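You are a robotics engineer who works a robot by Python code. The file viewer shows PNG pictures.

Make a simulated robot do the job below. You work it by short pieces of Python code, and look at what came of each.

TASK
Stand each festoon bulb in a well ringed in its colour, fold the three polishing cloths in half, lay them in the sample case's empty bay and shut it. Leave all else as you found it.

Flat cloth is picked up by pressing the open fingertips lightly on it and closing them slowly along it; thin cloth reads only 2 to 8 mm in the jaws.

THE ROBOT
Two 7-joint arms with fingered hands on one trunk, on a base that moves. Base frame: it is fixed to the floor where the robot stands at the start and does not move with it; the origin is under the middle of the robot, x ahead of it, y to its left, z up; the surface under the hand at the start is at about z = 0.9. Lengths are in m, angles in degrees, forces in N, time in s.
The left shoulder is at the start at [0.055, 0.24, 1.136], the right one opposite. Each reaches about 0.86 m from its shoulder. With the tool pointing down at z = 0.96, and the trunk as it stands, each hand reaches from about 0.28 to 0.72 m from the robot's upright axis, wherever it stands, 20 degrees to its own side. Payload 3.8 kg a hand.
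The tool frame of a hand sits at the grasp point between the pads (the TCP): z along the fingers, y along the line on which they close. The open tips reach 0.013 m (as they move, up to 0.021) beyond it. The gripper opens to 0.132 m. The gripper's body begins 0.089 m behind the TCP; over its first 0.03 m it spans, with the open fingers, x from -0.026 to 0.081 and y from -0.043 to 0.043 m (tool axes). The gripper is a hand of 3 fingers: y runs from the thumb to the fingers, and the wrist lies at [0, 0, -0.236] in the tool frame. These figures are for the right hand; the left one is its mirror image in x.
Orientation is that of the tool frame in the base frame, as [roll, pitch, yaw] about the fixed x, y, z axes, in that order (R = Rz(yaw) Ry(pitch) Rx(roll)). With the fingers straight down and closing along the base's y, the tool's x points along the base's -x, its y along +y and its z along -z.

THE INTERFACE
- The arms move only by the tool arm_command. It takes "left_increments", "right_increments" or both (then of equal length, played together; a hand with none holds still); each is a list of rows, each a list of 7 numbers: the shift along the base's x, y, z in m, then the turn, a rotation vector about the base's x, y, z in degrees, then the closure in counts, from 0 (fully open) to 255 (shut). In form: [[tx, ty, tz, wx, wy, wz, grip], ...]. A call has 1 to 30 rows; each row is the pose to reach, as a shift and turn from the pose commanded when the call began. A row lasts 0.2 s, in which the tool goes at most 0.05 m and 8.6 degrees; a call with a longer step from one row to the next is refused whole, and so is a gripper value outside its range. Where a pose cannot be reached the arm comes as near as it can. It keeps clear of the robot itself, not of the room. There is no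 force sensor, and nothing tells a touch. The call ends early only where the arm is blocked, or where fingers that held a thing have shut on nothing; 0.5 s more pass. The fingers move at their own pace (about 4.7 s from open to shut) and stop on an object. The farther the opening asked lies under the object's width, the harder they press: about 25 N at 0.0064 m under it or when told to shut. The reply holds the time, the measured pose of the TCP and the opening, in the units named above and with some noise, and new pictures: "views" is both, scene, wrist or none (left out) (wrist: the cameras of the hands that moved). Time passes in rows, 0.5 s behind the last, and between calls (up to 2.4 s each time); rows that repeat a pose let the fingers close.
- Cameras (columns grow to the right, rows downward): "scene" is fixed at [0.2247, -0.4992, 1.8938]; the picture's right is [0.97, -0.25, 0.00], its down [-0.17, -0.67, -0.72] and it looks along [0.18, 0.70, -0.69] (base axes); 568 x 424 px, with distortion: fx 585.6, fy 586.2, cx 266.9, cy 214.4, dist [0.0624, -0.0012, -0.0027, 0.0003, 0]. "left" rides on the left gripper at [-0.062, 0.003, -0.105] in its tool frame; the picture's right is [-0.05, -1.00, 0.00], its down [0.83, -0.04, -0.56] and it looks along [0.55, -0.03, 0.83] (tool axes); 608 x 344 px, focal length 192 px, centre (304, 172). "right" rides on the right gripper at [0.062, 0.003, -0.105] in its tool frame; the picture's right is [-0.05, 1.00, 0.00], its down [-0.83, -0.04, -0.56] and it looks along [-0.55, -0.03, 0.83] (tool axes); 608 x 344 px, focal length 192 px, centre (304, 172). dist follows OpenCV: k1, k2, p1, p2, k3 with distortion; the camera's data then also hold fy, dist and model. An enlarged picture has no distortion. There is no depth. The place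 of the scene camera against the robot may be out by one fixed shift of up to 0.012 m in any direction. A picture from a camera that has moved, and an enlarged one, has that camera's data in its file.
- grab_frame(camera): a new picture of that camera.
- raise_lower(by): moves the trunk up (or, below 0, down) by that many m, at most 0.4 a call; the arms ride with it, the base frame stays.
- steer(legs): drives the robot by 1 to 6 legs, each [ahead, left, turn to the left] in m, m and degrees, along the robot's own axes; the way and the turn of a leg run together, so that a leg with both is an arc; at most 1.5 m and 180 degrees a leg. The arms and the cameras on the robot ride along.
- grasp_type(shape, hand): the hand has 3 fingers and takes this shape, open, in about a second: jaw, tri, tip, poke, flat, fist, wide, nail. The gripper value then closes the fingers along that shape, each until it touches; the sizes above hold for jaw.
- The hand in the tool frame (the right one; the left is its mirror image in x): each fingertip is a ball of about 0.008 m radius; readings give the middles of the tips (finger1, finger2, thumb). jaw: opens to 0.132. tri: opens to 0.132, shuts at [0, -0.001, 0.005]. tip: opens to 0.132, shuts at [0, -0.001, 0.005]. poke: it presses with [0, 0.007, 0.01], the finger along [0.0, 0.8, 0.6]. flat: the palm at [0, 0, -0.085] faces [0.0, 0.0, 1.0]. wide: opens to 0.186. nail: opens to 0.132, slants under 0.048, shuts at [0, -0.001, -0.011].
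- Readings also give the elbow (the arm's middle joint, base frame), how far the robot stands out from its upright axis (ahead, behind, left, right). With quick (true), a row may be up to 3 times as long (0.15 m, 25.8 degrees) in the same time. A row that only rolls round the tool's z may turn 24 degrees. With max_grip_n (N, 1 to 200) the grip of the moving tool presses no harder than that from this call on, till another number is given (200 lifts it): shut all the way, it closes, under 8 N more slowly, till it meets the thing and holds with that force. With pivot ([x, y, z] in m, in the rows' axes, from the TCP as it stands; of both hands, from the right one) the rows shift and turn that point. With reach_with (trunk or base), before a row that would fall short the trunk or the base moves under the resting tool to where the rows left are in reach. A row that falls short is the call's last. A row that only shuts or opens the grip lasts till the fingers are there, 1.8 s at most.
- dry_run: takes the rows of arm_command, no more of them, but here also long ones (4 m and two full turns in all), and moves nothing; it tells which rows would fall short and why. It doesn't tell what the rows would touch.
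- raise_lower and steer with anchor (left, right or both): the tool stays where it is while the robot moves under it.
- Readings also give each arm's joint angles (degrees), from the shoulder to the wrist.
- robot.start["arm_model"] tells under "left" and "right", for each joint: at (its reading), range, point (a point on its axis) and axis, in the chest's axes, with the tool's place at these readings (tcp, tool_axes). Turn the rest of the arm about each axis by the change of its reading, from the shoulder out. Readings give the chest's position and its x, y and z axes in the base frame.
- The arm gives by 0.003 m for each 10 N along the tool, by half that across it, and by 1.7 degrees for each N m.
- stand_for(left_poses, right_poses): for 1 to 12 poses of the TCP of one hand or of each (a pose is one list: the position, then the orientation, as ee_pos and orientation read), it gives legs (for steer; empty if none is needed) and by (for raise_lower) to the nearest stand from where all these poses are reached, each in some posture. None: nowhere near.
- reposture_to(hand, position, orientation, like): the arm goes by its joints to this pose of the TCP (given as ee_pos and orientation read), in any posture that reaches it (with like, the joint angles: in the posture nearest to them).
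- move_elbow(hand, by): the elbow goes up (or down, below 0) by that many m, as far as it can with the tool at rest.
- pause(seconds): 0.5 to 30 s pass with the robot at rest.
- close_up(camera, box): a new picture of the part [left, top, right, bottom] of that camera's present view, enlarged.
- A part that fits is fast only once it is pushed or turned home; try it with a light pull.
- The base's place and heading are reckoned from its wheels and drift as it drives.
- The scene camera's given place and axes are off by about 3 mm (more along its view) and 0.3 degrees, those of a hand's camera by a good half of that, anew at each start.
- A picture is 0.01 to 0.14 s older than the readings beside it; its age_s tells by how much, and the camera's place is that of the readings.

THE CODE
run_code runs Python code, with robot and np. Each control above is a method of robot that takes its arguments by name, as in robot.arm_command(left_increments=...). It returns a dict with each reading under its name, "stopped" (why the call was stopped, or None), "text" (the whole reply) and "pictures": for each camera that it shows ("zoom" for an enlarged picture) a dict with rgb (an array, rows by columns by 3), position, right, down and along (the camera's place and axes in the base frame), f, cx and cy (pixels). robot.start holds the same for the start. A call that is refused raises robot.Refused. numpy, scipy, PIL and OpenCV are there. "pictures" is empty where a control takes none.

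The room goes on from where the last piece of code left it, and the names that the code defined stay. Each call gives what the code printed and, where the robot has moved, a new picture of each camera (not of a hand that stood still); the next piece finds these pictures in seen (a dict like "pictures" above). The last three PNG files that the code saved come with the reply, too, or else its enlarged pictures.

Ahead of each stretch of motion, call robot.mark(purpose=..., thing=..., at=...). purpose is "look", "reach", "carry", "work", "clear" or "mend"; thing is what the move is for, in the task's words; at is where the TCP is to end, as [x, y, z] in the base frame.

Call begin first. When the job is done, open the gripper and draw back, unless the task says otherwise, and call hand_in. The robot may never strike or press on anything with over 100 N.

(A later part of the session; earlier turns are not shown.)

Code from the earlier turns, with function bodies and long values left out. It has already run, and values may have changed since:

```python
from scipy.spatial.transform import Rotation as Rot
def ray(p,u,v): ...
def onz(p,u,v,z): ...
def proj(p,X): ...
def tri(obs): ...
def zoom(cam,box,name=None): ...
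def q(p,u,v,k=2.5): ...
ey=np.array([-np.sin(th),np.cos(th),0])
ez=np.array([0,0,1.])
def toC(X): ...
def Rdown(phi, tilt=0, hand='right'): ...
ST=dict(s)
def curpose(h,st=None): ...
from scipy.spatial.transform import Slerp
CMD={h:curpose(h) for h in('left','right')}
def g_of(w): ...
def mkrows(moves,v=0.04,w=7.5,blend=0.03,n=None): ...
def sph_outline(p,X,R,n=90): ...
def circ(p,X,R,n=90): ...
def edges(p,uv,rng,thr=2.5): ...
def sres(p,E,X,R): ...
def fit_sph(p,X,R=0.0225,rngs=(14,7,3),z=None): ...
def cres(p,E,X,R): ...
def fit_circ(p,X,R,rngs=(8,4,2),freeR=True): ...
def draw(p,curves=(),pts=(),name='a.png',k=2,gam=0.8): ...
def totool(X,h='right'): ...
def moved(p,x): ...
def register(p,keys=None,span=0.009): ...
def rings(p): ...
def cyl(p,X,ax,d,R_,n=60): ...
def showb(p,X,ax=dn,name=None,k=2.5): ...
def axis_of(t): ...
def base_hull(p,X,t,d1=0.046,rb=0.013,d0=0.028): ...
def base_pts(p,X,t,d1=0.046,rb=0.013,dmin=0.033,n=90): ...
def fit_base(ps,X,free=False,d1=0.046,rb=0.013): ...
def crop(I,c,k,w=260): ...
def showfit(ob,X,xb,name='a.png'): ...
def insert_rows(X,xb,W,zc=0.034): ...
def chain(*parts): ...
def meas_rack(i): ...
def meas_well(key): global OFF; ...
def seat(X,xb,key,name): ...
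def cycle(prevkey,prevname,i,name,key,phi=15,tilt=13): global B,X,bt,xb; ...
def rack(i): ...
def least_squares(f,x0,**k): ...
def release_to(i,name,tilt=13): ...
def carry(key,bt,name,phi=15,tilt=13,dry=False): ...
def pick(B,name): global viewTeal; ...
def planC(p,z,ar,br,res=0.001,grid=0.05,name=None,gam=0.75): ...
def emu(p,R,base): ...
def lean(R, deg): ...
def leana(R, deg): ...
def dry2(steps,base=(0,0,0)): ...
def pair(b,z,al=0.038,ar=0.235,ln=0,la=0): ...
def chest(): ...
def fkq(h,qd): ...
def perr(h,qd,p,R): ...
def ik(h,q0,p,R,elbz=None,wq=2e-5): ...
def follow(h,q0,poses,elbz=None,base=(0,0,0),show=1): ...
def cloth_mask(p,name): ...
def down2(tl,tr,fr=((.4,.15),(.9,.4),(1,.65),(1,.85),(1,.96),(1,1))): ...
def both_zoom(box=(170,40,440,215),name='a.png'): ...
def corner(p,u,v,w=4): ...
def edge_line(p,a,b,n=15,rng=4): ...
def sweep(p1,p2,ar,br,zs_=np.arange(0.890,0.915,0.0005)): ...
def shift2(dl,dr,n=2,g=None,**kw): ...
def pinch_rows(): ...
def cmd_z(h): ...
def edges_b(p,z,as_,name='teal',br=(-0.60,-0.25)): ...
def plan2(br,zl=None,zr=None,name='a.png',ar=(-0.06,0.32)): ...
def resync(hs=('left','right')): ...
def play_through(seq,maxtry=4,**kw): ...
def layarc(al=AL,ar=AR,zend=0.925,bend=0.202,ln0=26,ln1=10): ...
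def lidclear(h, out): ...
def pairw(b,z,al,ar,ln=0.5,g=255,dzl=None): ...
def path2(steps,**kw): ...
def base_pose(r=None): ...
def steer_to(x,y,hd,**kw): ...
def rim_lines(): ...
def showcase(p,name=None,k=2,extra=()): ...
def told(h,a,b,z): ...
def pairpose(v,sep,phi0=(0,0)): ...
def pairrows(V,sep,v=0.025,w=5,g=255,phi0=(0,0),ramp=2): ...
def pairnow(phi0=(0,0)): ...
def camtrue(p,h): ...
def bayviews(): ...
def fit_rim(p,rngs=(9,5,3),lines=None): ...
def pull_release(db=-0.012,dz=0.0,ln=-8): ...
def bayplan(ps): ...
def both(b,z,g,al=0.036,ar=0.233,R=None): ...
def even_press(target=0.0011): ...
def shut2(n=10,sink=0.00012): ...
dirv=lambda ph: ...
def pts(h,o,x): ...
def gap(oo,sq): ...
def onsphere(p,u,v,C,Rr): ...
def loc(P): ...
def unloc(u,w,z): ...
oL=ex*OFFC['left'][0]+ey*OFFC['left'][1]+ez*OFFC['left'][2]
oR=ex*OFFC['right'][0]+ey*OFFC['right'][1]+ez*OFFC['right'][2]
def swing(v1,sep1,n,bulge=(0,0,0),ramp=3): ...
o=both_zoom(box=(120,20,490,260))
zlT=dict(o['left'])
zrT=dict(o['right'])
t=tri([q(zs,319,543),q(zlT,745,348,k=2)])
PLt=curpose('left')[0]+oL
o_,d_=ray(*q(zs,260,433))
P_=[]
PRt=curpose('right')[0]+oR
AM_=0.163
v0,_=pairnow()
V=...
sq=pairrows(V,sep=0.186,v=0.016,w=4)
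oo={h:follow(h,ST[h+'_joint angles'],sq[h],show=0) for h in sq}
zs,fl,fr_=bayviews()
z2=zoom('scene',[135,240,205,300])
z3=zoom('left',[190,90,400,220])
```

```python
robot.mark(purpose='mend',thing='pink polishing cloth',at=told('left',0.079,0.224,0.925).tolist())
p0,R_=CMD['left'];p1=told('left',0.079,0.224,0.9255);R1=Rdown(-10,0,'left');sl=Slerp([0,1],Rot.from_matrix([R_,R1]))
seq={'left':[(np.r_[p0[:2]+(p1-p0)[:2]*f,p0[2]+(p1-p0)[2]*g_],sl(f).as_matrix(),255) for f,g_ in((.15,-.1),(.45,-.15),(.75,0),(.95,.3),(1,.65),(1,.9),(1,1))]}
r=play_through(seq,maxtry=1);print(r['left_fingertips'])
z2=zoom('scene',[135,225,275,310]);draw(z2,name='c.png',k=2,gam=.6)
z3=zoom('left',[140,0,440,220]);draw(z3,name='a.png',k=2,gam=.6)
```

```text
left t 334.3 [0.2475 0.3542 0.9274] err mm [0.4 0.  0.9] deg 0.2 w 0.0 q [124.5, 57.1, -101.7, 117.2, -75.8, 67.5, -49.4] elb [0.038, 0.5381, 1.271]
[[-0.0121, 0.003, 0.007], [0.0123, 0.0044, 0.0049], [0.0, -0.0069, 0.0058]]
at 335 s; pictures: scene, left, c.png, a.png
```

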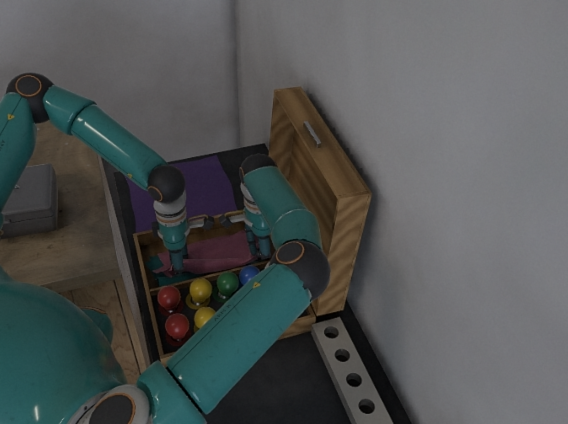

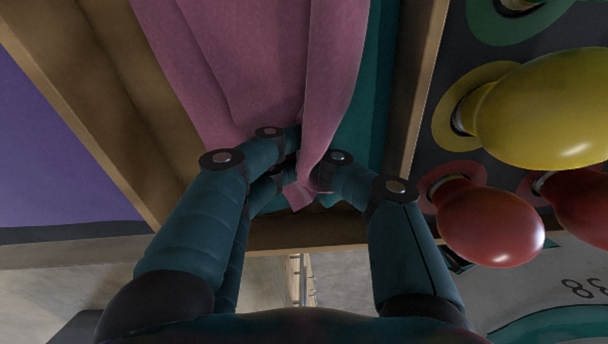

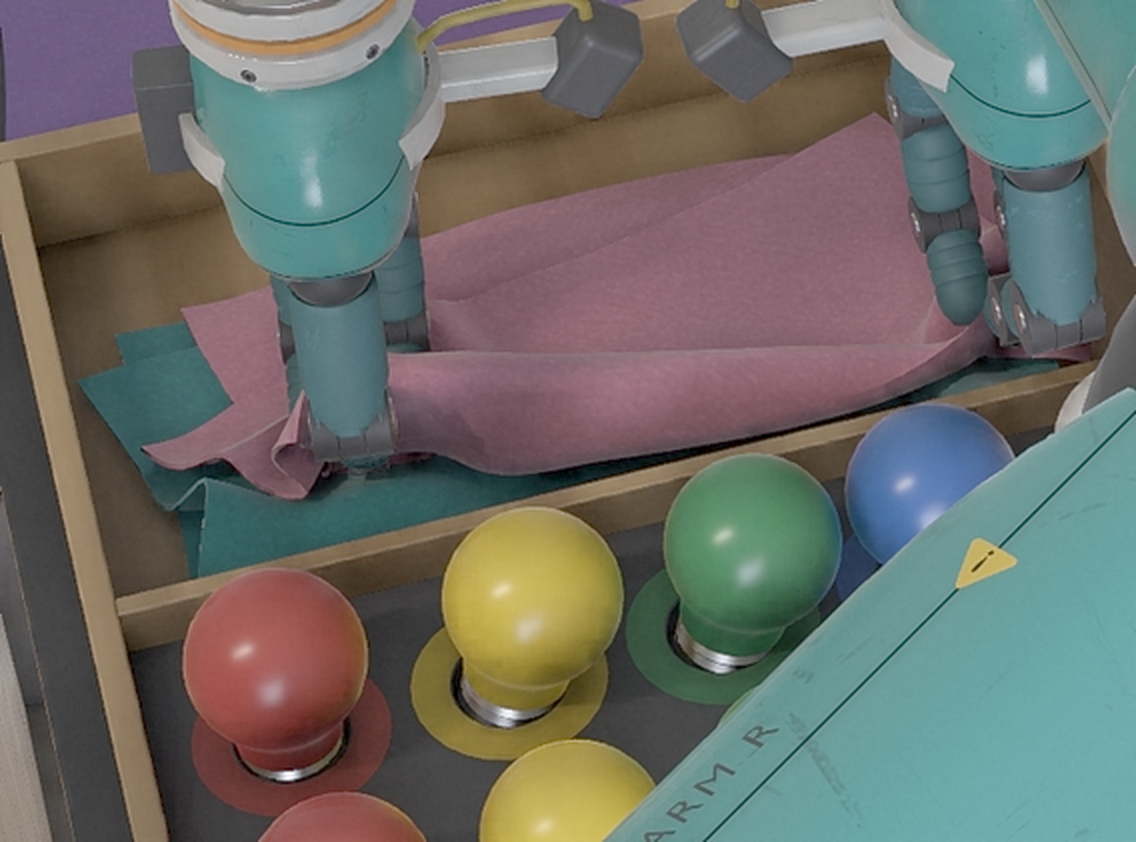

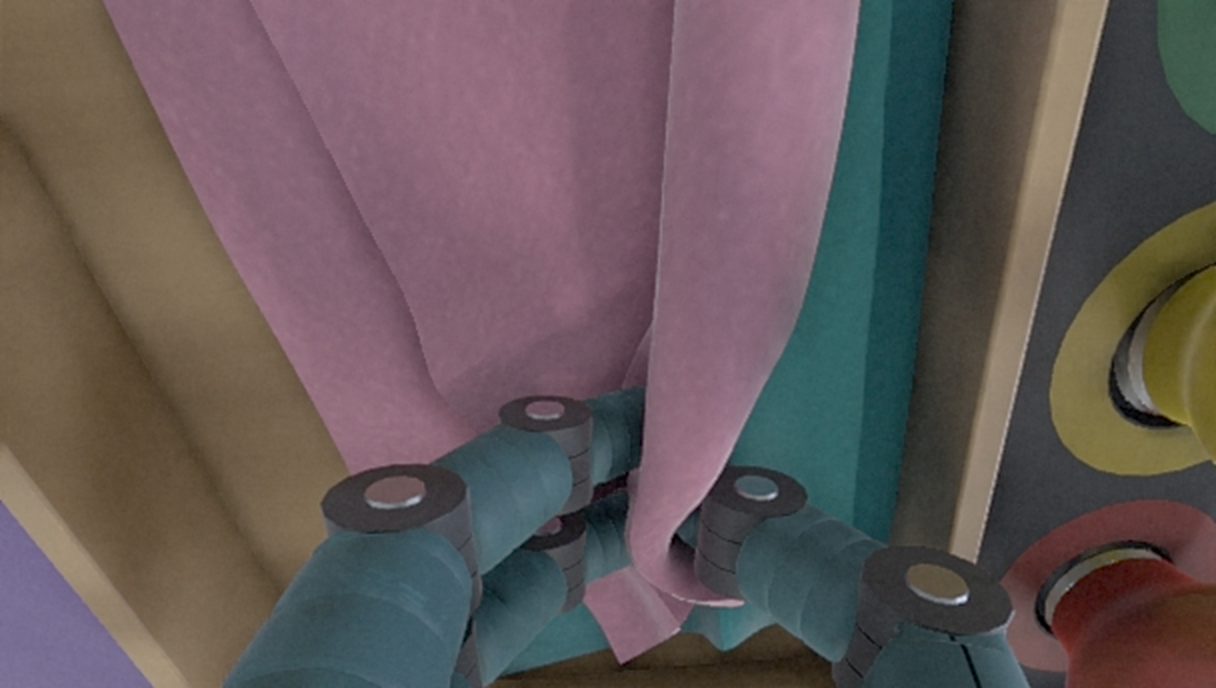

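```python
p0,R_=CMD['left'];g1=g_of(0.036)
seq={'left':[(p0+ey*0.0008*i+ez*(-0.00015*i),R_,g1) for i in range(1,8)]}
r=play_through(seq,maxtry=2);print(r['left_fingertips'])
z2=zoom('scene',[135,225,275,310]);draw(z2,name='c.png',k=2,gam=.6)
z3=zoom('left',[140,0,440,220]);draw(z3,name='a.png',k=2,gam=.6)
```

```text
left t 339.8 [0.2467 0.3593 0.9258] err mm [-0.1 -0.5  0.3] deg 0.1 w 0.0271 q [124.1, 57.7, -101.8, 117.2, -76.1, 67.5, -50.2] elb [0.0349, 0.54, 1.27]
[[-0.0118, 0.0214, 0.0051], [0.013, 0.0208, 0.0047], [0.0003, -0.0209, 0.004]]
at 340 s; pictures: scene, left, c.png, a.png
```

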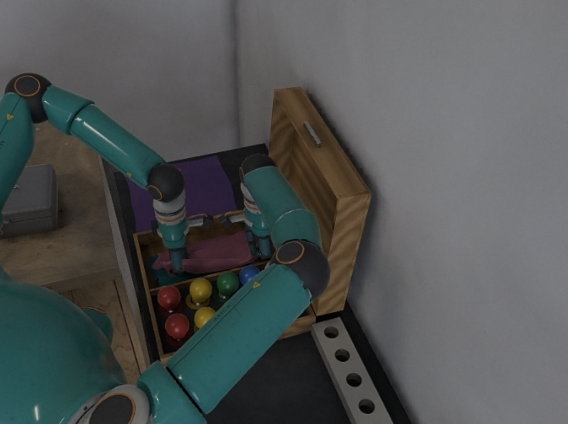

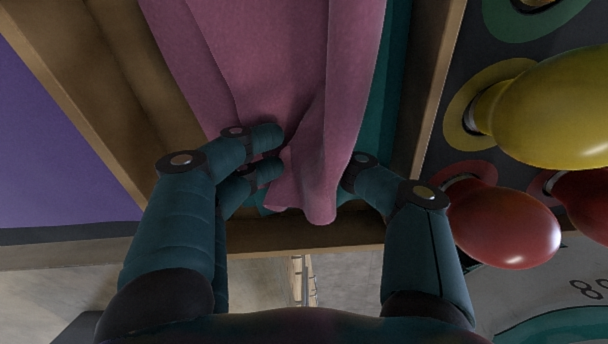

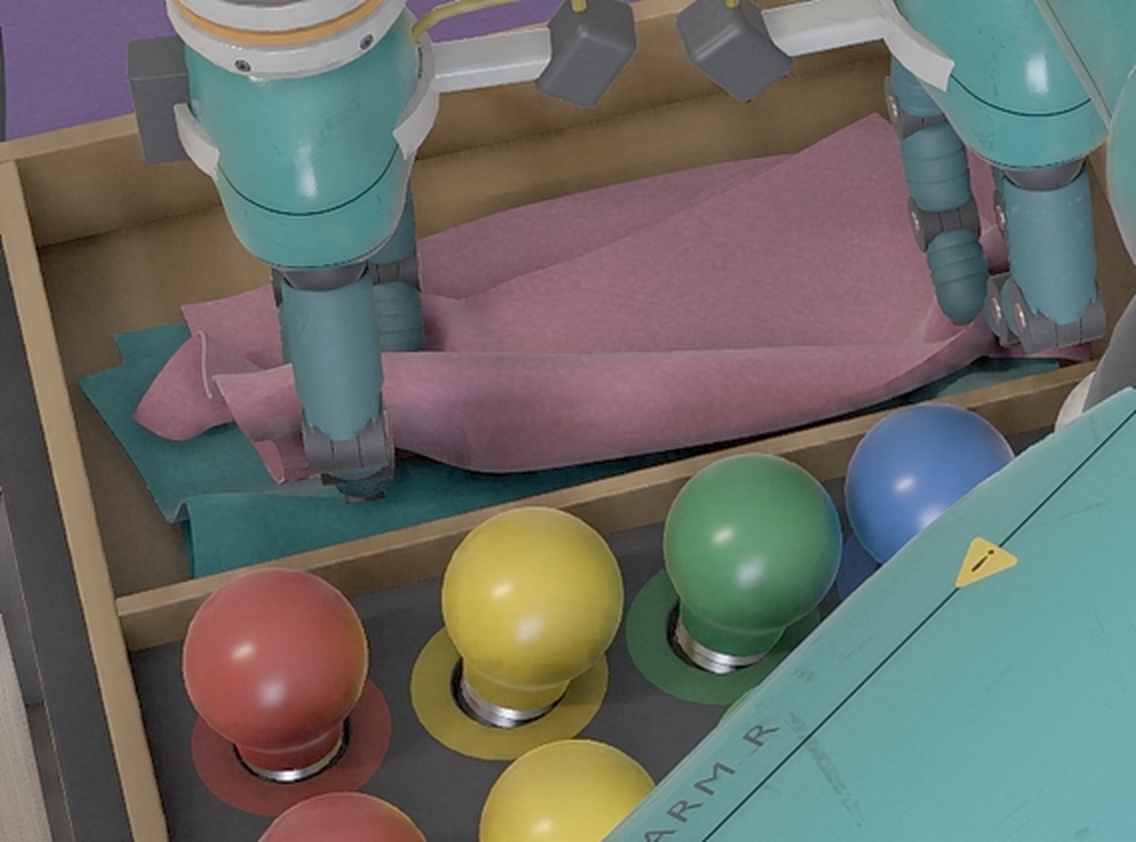

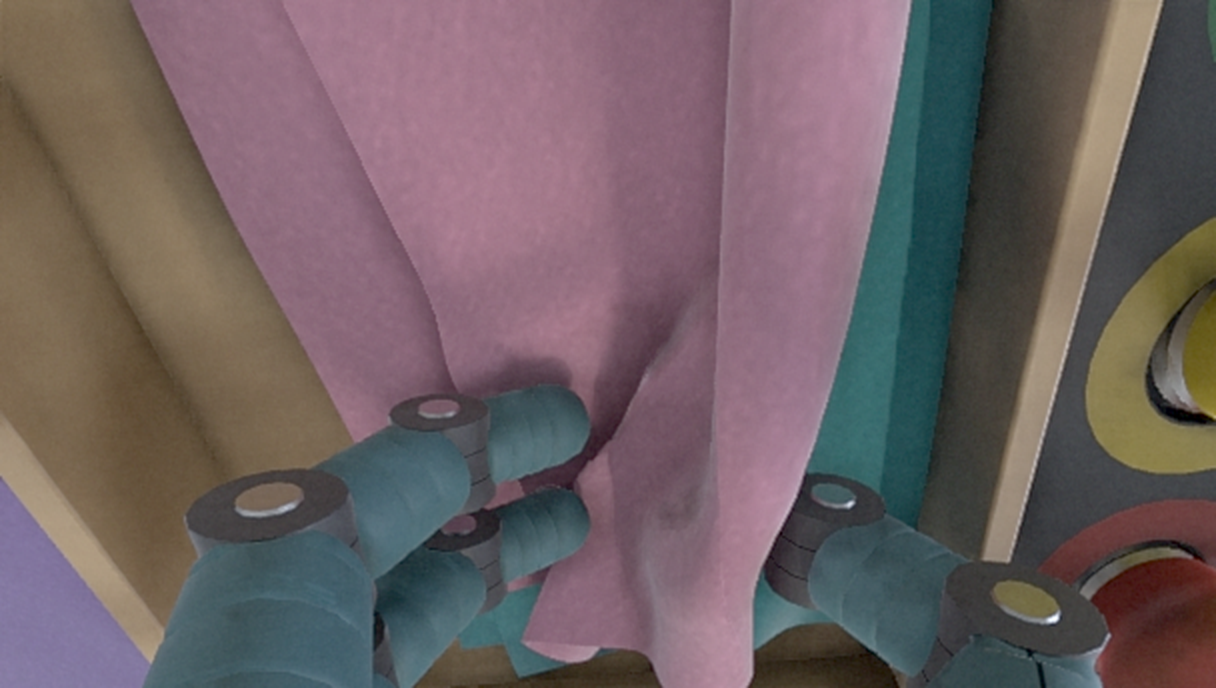

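```python
robot.mark(purpose='mend',thing='pink polishing cloth',at=told('left',0.05,0.255,0.985).tolist())
sq=mkrows({'left':[(told('left',0.078,0.231,0.96),Rdown(-8,0,'left'),g1),(told('left',0.05,0.255,0.99),Rdown(0,0,'left'),g1)]},v=0.016,w=4,blend=0.012)
r=play_through(sq,maxtry=1)
z2=zoom('scene',[135,225,225,300]);draw(z2,name='c.png',k=2,gam=.6)
z3=zoom('left',[190,20,420,200]);draw(z3,name='a.png',k=2,gam=.6)
```

```text
left t 341.7 [0.2162 0.384  0.9911] err mm [-0.1  0.6  0.1] deg 0.4 w 0.0372 q [131.0, 67.8, -100.0, 121.2, -68.9, 73.6, -45.7] elb [-0.021, 0.552, 1.2999]
at 342 s; pictures: scene, left, c.png, a.png
```

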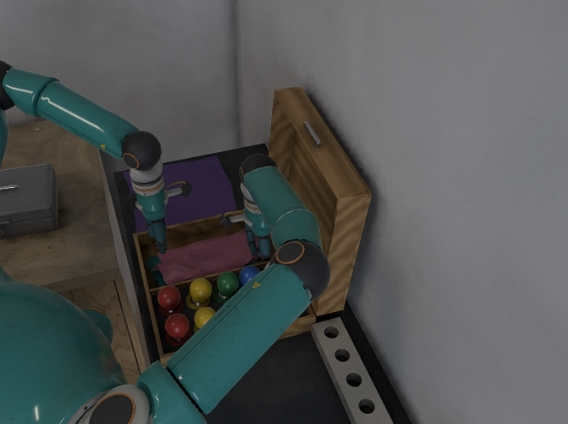

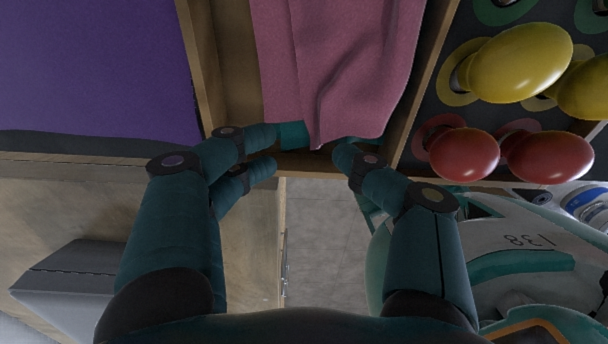

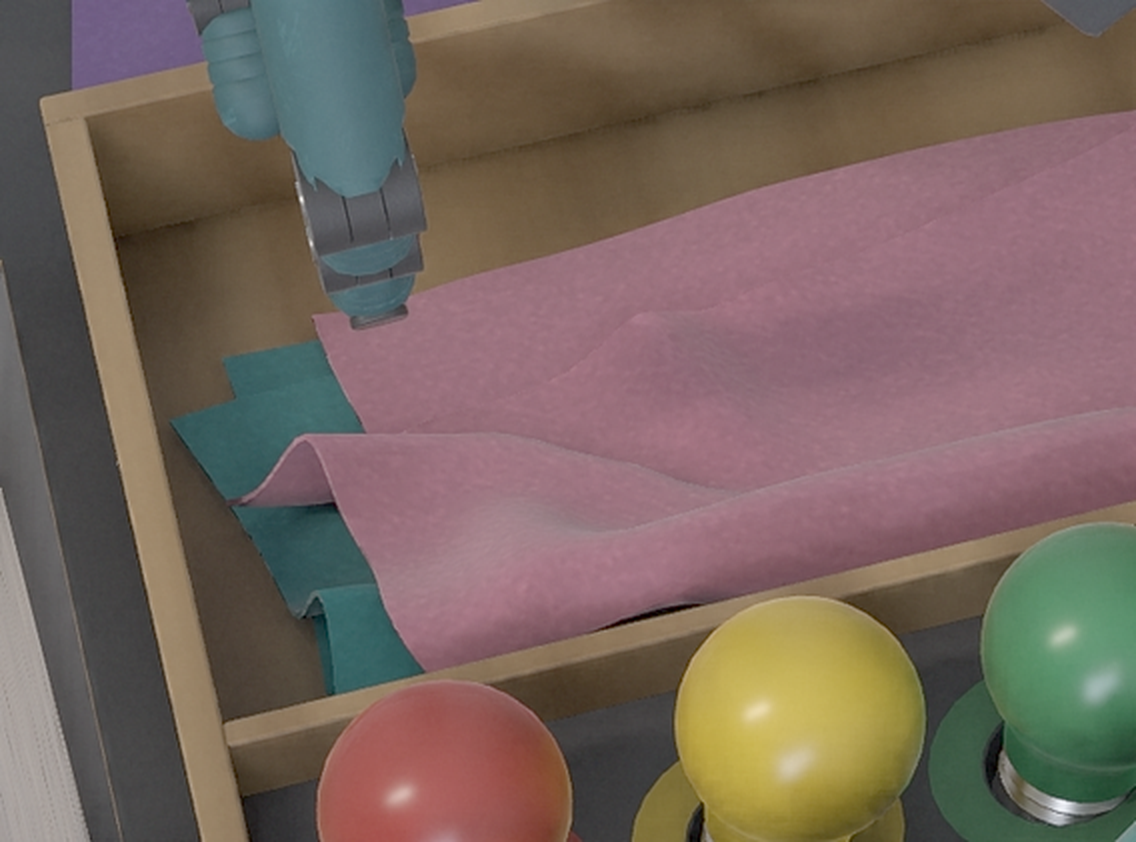

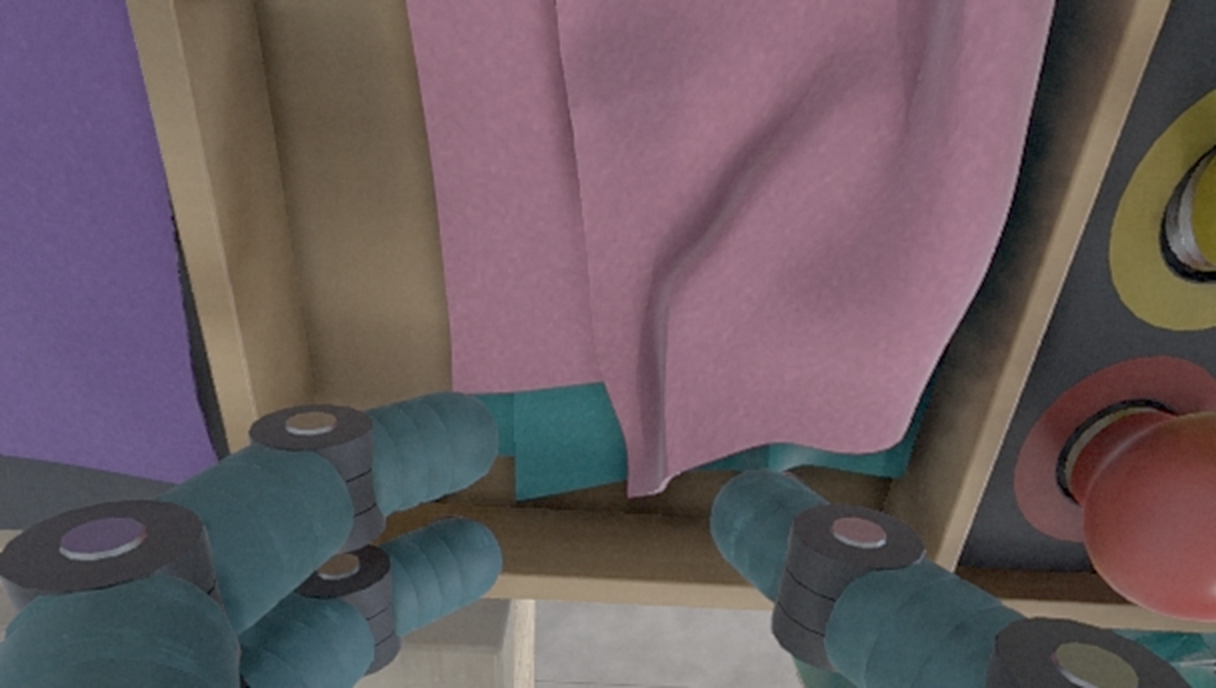

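```python
z3T=dict(z3);z3T['position']=np.array(z3['position'])+oL
for nm,a_,b_ in[('bottom corner',(313,316),(453,393)),('top corner',(230,502),(628,497)),('ridge end',(308,436),(662,488)),('ridge bend',(500,433),(660,285)),('teal corner',(170,423),(517,500)),('edge cross',(363,432),(604,383))]:
    t=tri([q(z2,*a_,k=2),q(z3T,*b_,k=2)]);print(nm,toC(t[0]).round(4),t[1])
for uv in[(900,445),(960,320),(1020,170),(1050,10),(575,130),(590,300)]:print(uv,toC(onz(*q(z3T,*uv,k=2),0.915)).round(3))
```

```text
bottom corner [0.0426 0.2972 0.9014] [0.0004, 0.0004]
top corner [0.0176 0.2478 0.9078] [0.0002, 0.0002]
ridge end [0.0333 0.2404 0.9306] [0.0016, 0.0016]
ridge bend [0.0734 0.2448 0.9115] [0.002, 0.002]
teal corner [0.0099 0.2804 0.8984] [0.0, 0.0]
edge cross [0.0477 0.2571 0.9071] [0.002, 0.002]
(900, 445) [0.04  0.178 0.915]
(960, 320) [0.072 0.173 0.915]
(1020, 170) [0.103 0.17  0.915]
(1050, 10) [0.13  0.174 0.915]
(575, 130) [0.106 0.265 0.915]
(590, 300) [0.072 0.261 0.915]
at 342 s; pictures: none, as the robot has not moved
```

```python
g22=g_of(0.023)
robot.mark(purpose='mend',thing='pink polishing cloth',at=told('left',0.044,0.240,0.9265).tolist())
sq=mkrows({'left':[(told('left',0.044,0.2405,0.95),Rdown(3,0,'left'),g22),(told('left',0.044,0.2405,0.9265),Rdown(3,0,'left'),g22)]},v=0.012,w=4,blend=0.008)
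r=play_through(sq,maxtry=1);print(r['left_fingertips'])
z2=zoom('scene',[135,235,205,300]);draw(z2,name='c.png',k=2,gam=.6)
z3=zoom('left',[200,60,410,220]);draw(z3,name='a.png',k=2,gam=.6)
```

```text
left t 343.7 [0.2112 0.3682 0.928 ] err mm [ 0.  -0.3  0.5] deg 0.3 w 0.0227 q [126.1, 63.6, -104.1, 124.8, -77.4, 66.2, -35.9] elb [0.004, 0.552, 1.2781]
[[-0.012, 0.0205, 0.0052], [0.0122, 0.0191, 0.0057], [-0.0001, -0.0199, 0.0041]]
at 344 s; pictures: scene, left, c.png, a.png
```

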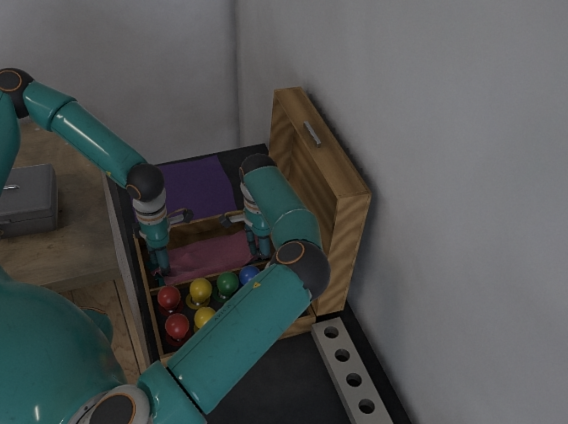

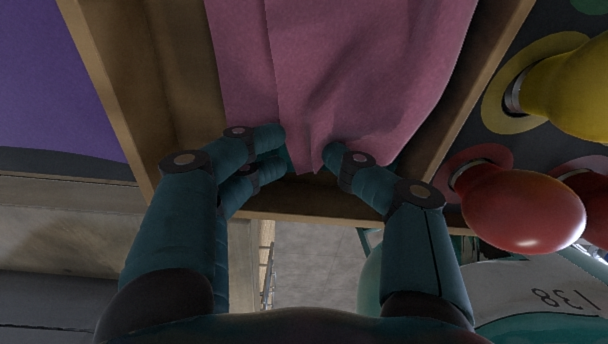

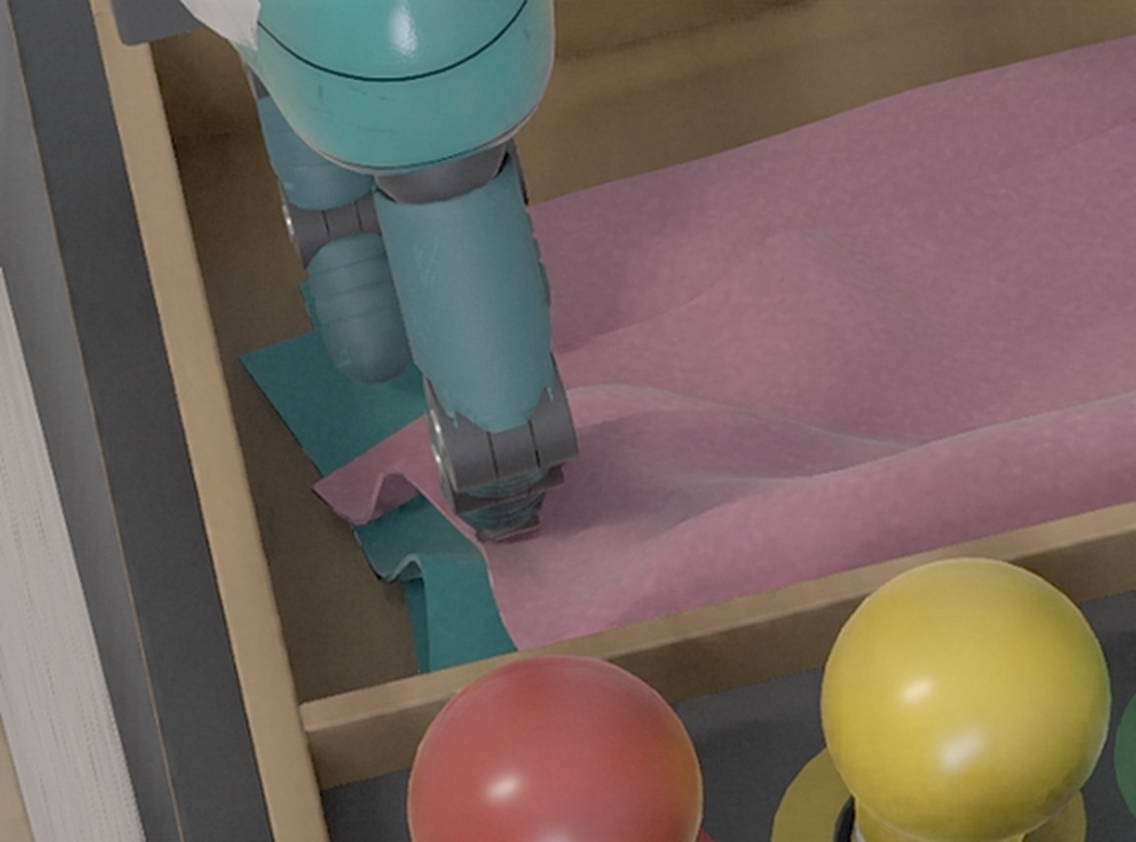

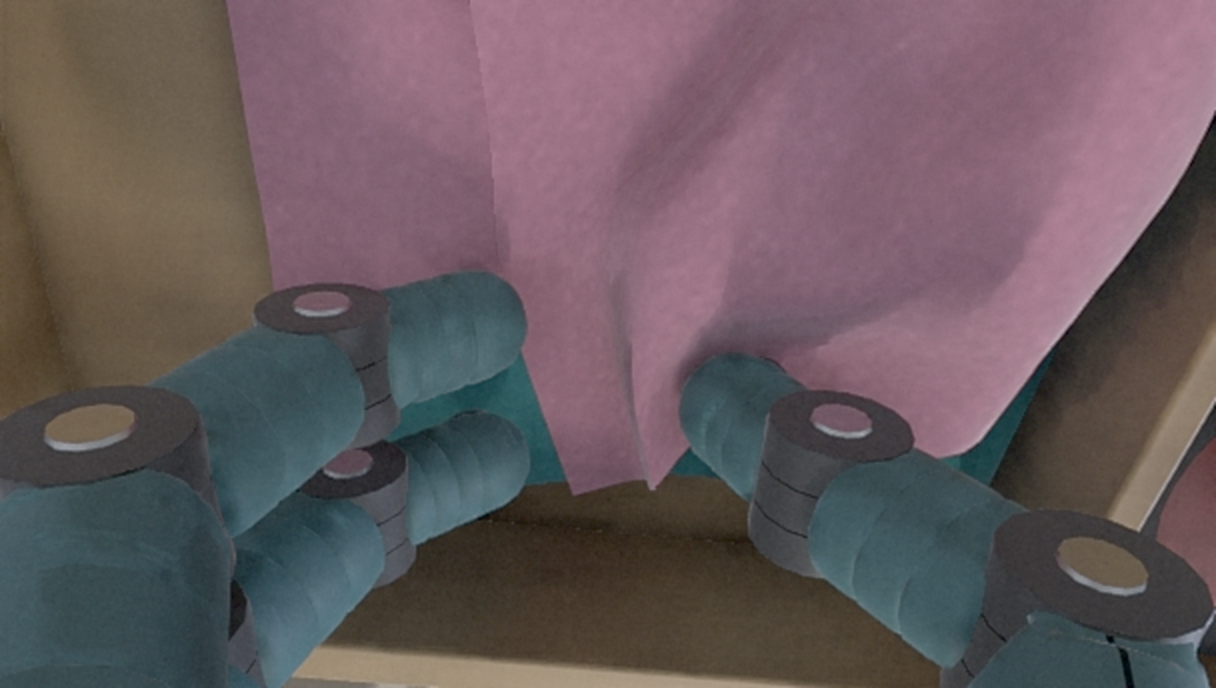

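```python
p0,R_=CMD['left']
seq={'left':[(p0+ez*(-min(0.003,0.0008*i)),lean(R_,-min(2,0.7*i)),255) for i in range(1,8)]}
r=play_through(seq,maxtry=2,max_grip_n=200);print(r['left_fingertips'])
z3=zoom('left',[200,60,410,220]);draw(z3,name='b.png',k=2,gam=.6)
p0,R_=CMD['left']
r=play_through({'left':[(p0+ez*dz+ey*db,R_,255) for dz,db in((.003,0),(.008,.002),(.013,.005))]},maxtry=2)
z2=zoom('scene',[135,235,205,300]);draw(z2,name='c.png',k=2,gam=.6)
z3=zoom('left',[200,60,410,220]);draw(z3,name='a.png',k=2,gam=.6)
```

```text
left t 345.5 [0.211  0.369  0.9248] err mm [-0.2  0.5  0.3] deg 0.3 w 0.0 q [124.9, 64.6, -103.9, 124.3, -76.6, 65.3, -37.8] elb [-0.0009, 0.5562, 1.273]
[[-0.0112, 0.005, 0.0051], [0.0124, 0.003, 0.0042], [0.0003, -0.005, 0.0059]]
left t 346.6 [0.2105 0.3737 0.938 ] err mm [-0.4  0.2  0.5] deg 0.3 w 0.0 q [125.9, 66.0, -102.9, 124.0, -74.8, 66.9, -39.4] elb [-0.0079, 0.5568, 1.2778]
at 347 s; pictures: scene, left, b.png, c.png, a.png
```

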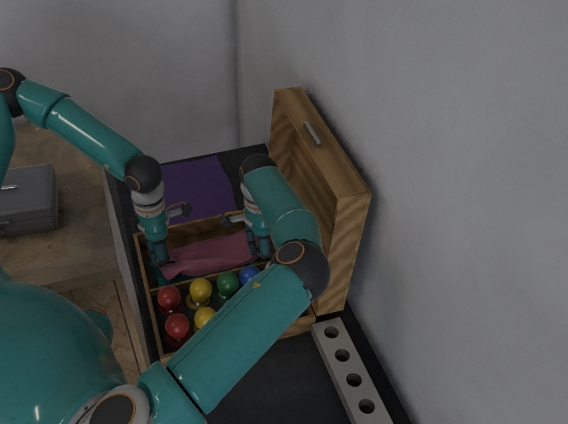

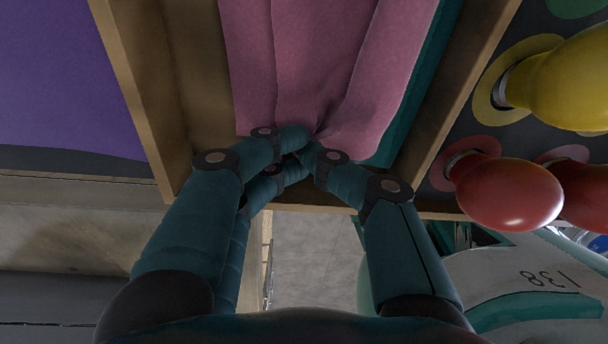

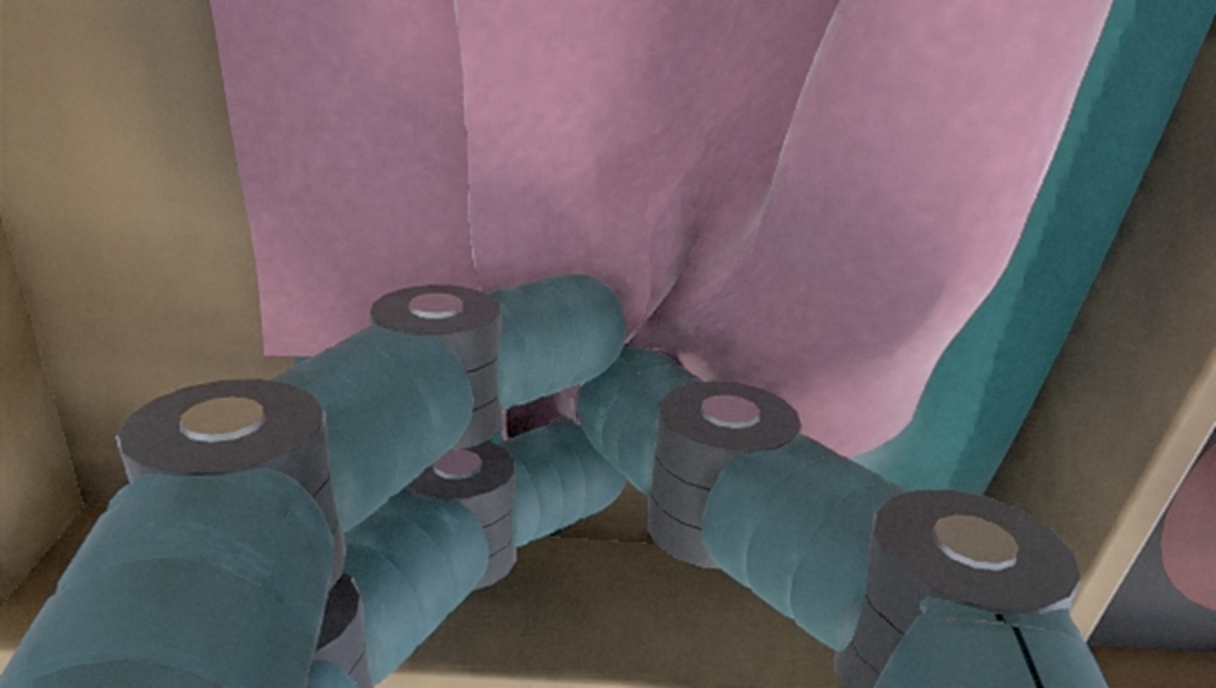

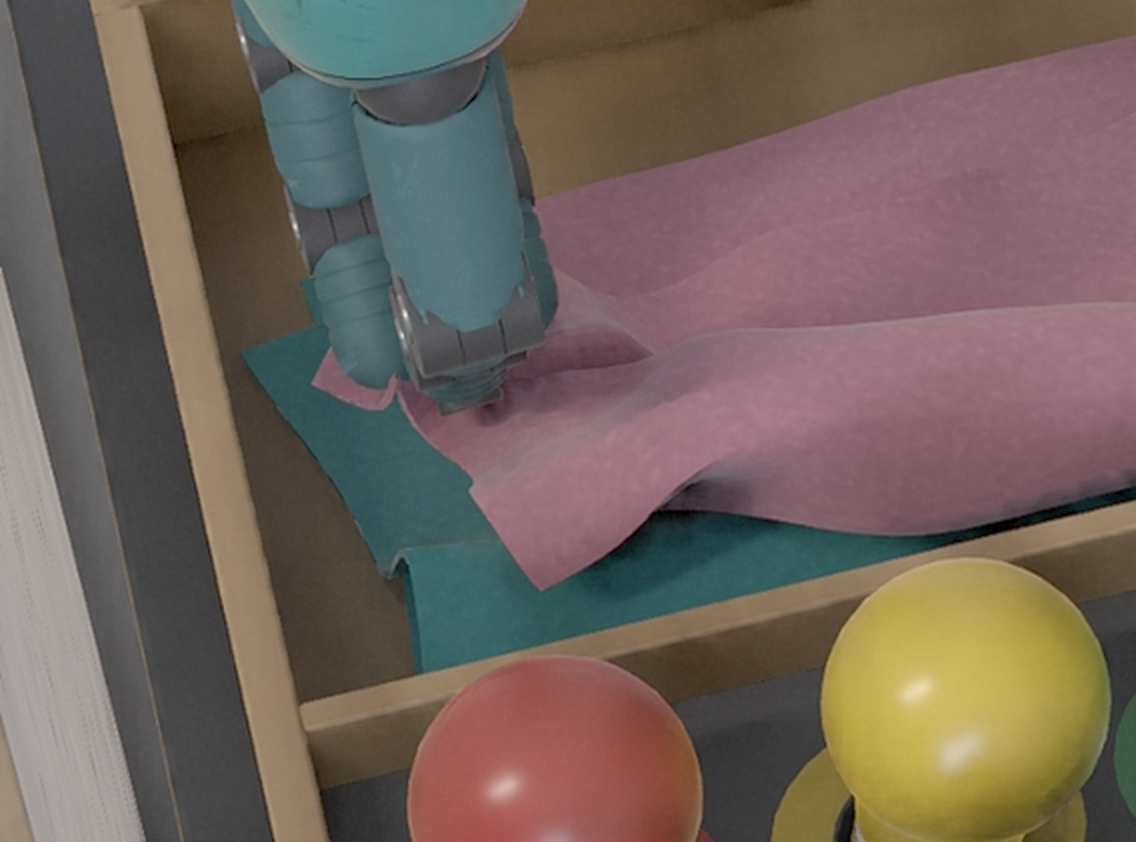

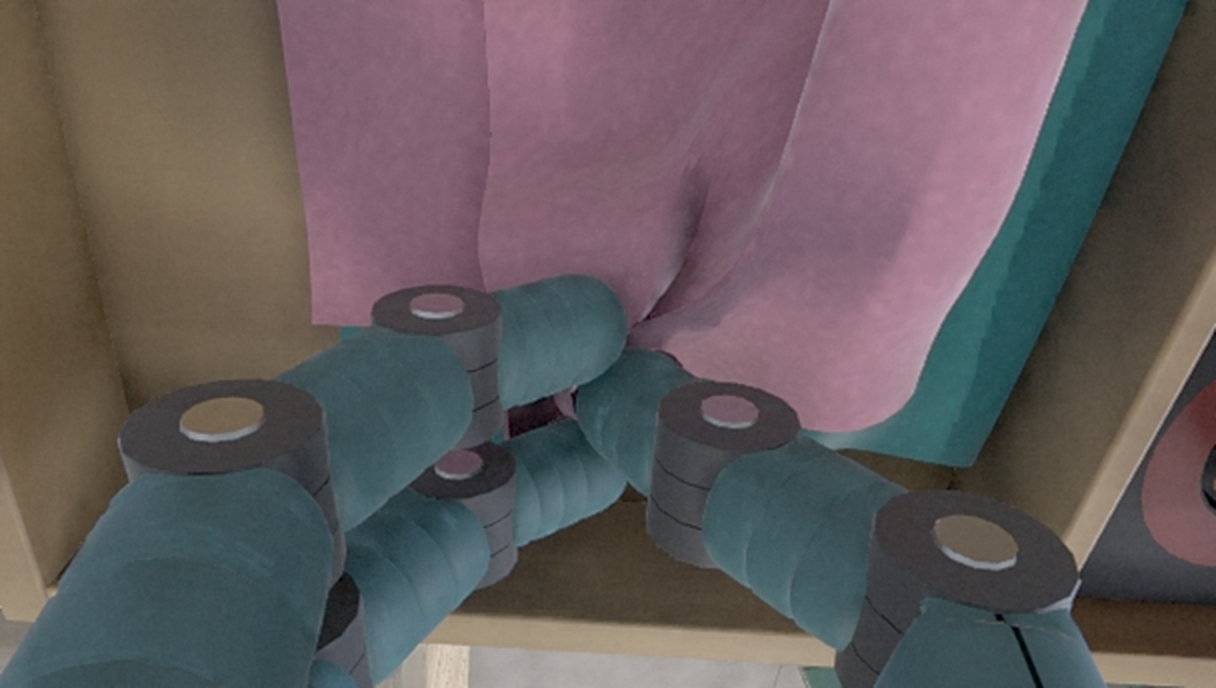

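```python
robot.mark(purpose='mend',thing='pink polishing cloth',at=told('left',0.062,0.277,0.928).tolist())
sq=mkrows({'left':[(told('left',0.054,0.266,0.944),lean(Rdown(-2,0,'left'),3),255),(told('left',0.063,0.282,0.936),lean(Rdown(-6,0,'left'),6),255)]},v=0.008,w=3,blend=0.008)
r=play_through(sq,maxtry=2)
z2=zoom('scene',[135,225,225,300]);draw(z2,name='c.png',k=2,gam=.6)
z3=zoom('left',[190,20,450,220]);draw(z3,name='a.png',k=2,gam=.6)
```

```text
left t 348.8 [0.2283 0.4117 0.9368] err mm [ 0.7  0.6 -0.2] deg 0.2 w 0.0 q [126.1, 63.5, -104.0, 119.3, -79.4, 72.1, -49.0] elb [0.005, 0.5519, 1.278]
at 349 s; pictures: scene, left, c.png, a.png
```

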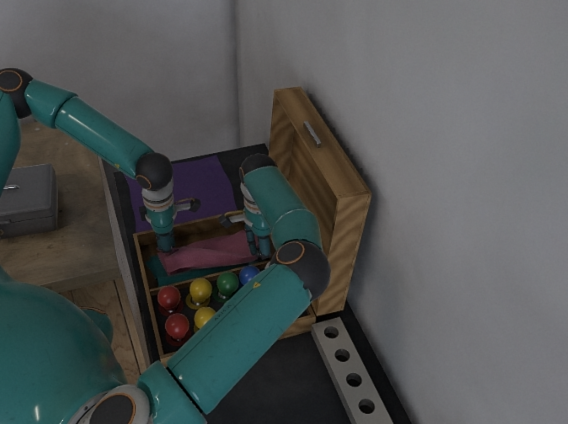

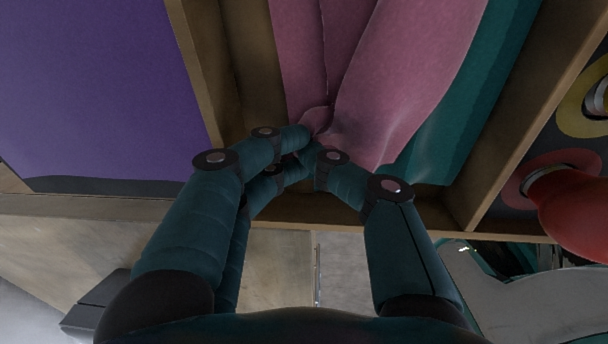

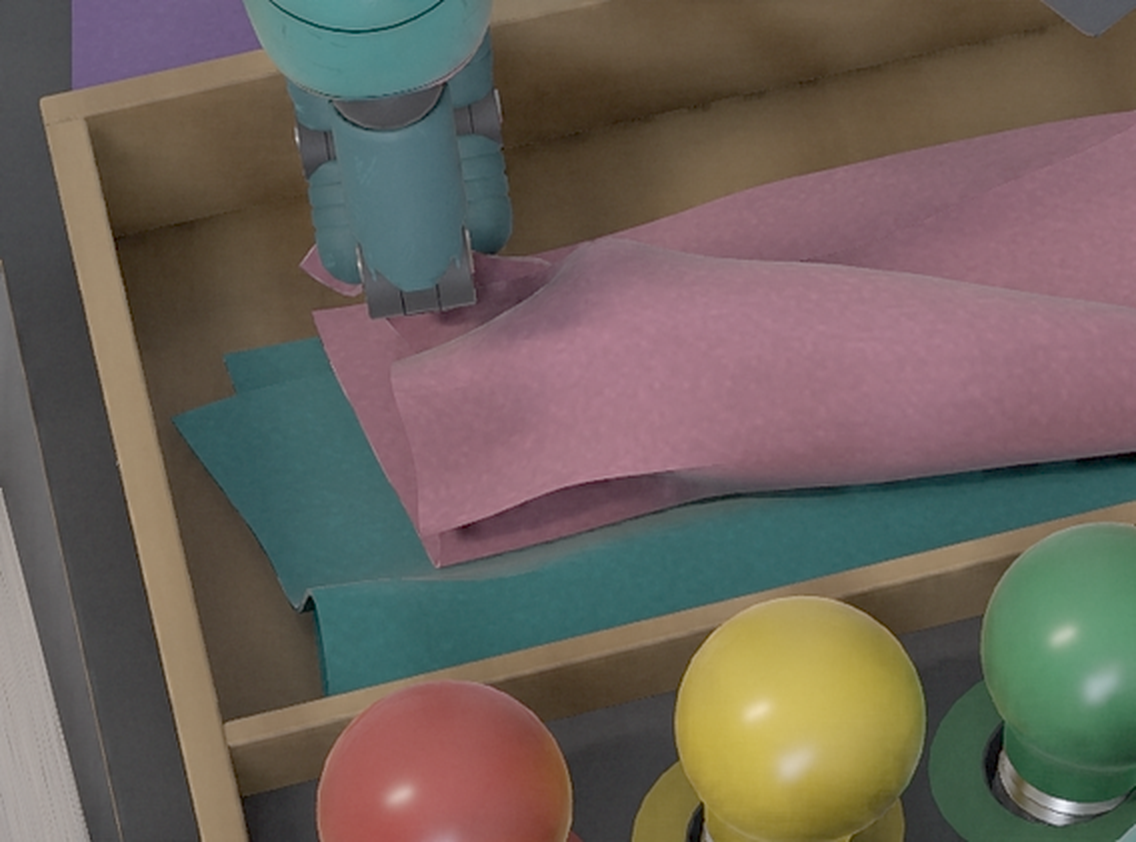

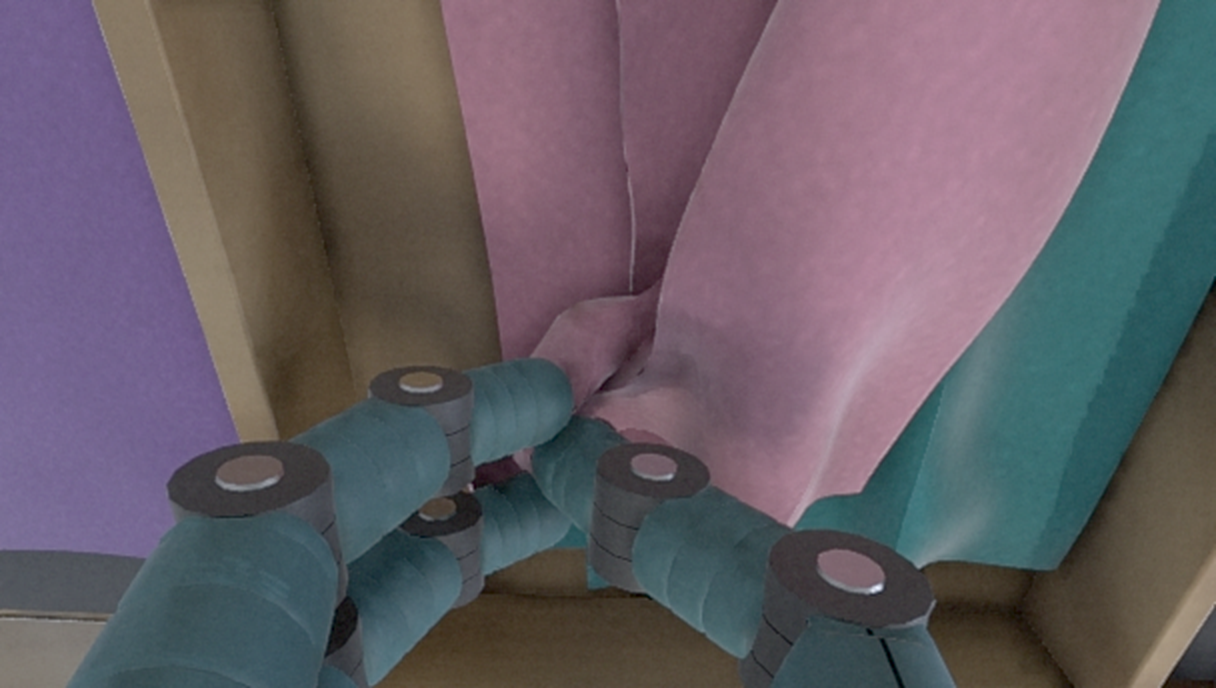

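```python
sq=mkrows({'left':[(told('left',0.055,0.288,0.955),lean(Rdown(-3,0,'left'),6),255),(told('left',0.048,0.296,0.965),lean(Rdown(0,0,'left'),6),255)]},v=0.009,w=3,blend=0.008)
r=play_through(sq,maxtry=2)
z2=zoom('scene',[135,205,275,310]);draw(z2,name='c.png',k=2,gam=.6)
z3=zoom('left',[190,0,480,220]);draw(z3,name='a.png',k=2,gam=.6)
z4=zoom('right',[190,0,500,220]);draw(z4,name='b.png',k=2,gam=.6)
```

```text
left t 350.3 [0.2122 0.4246 0.9661] err mm [0.4 0.4 0.1] deg 0.3 w 0.0 q [129.1, 68.3, -103.9, 120.9, -76.1, 74.5, -46.5] elb [-0.024, 0.5559, 1.2931]
at 350 s; pictures: scene, left, c.png, a.png, b.png
```

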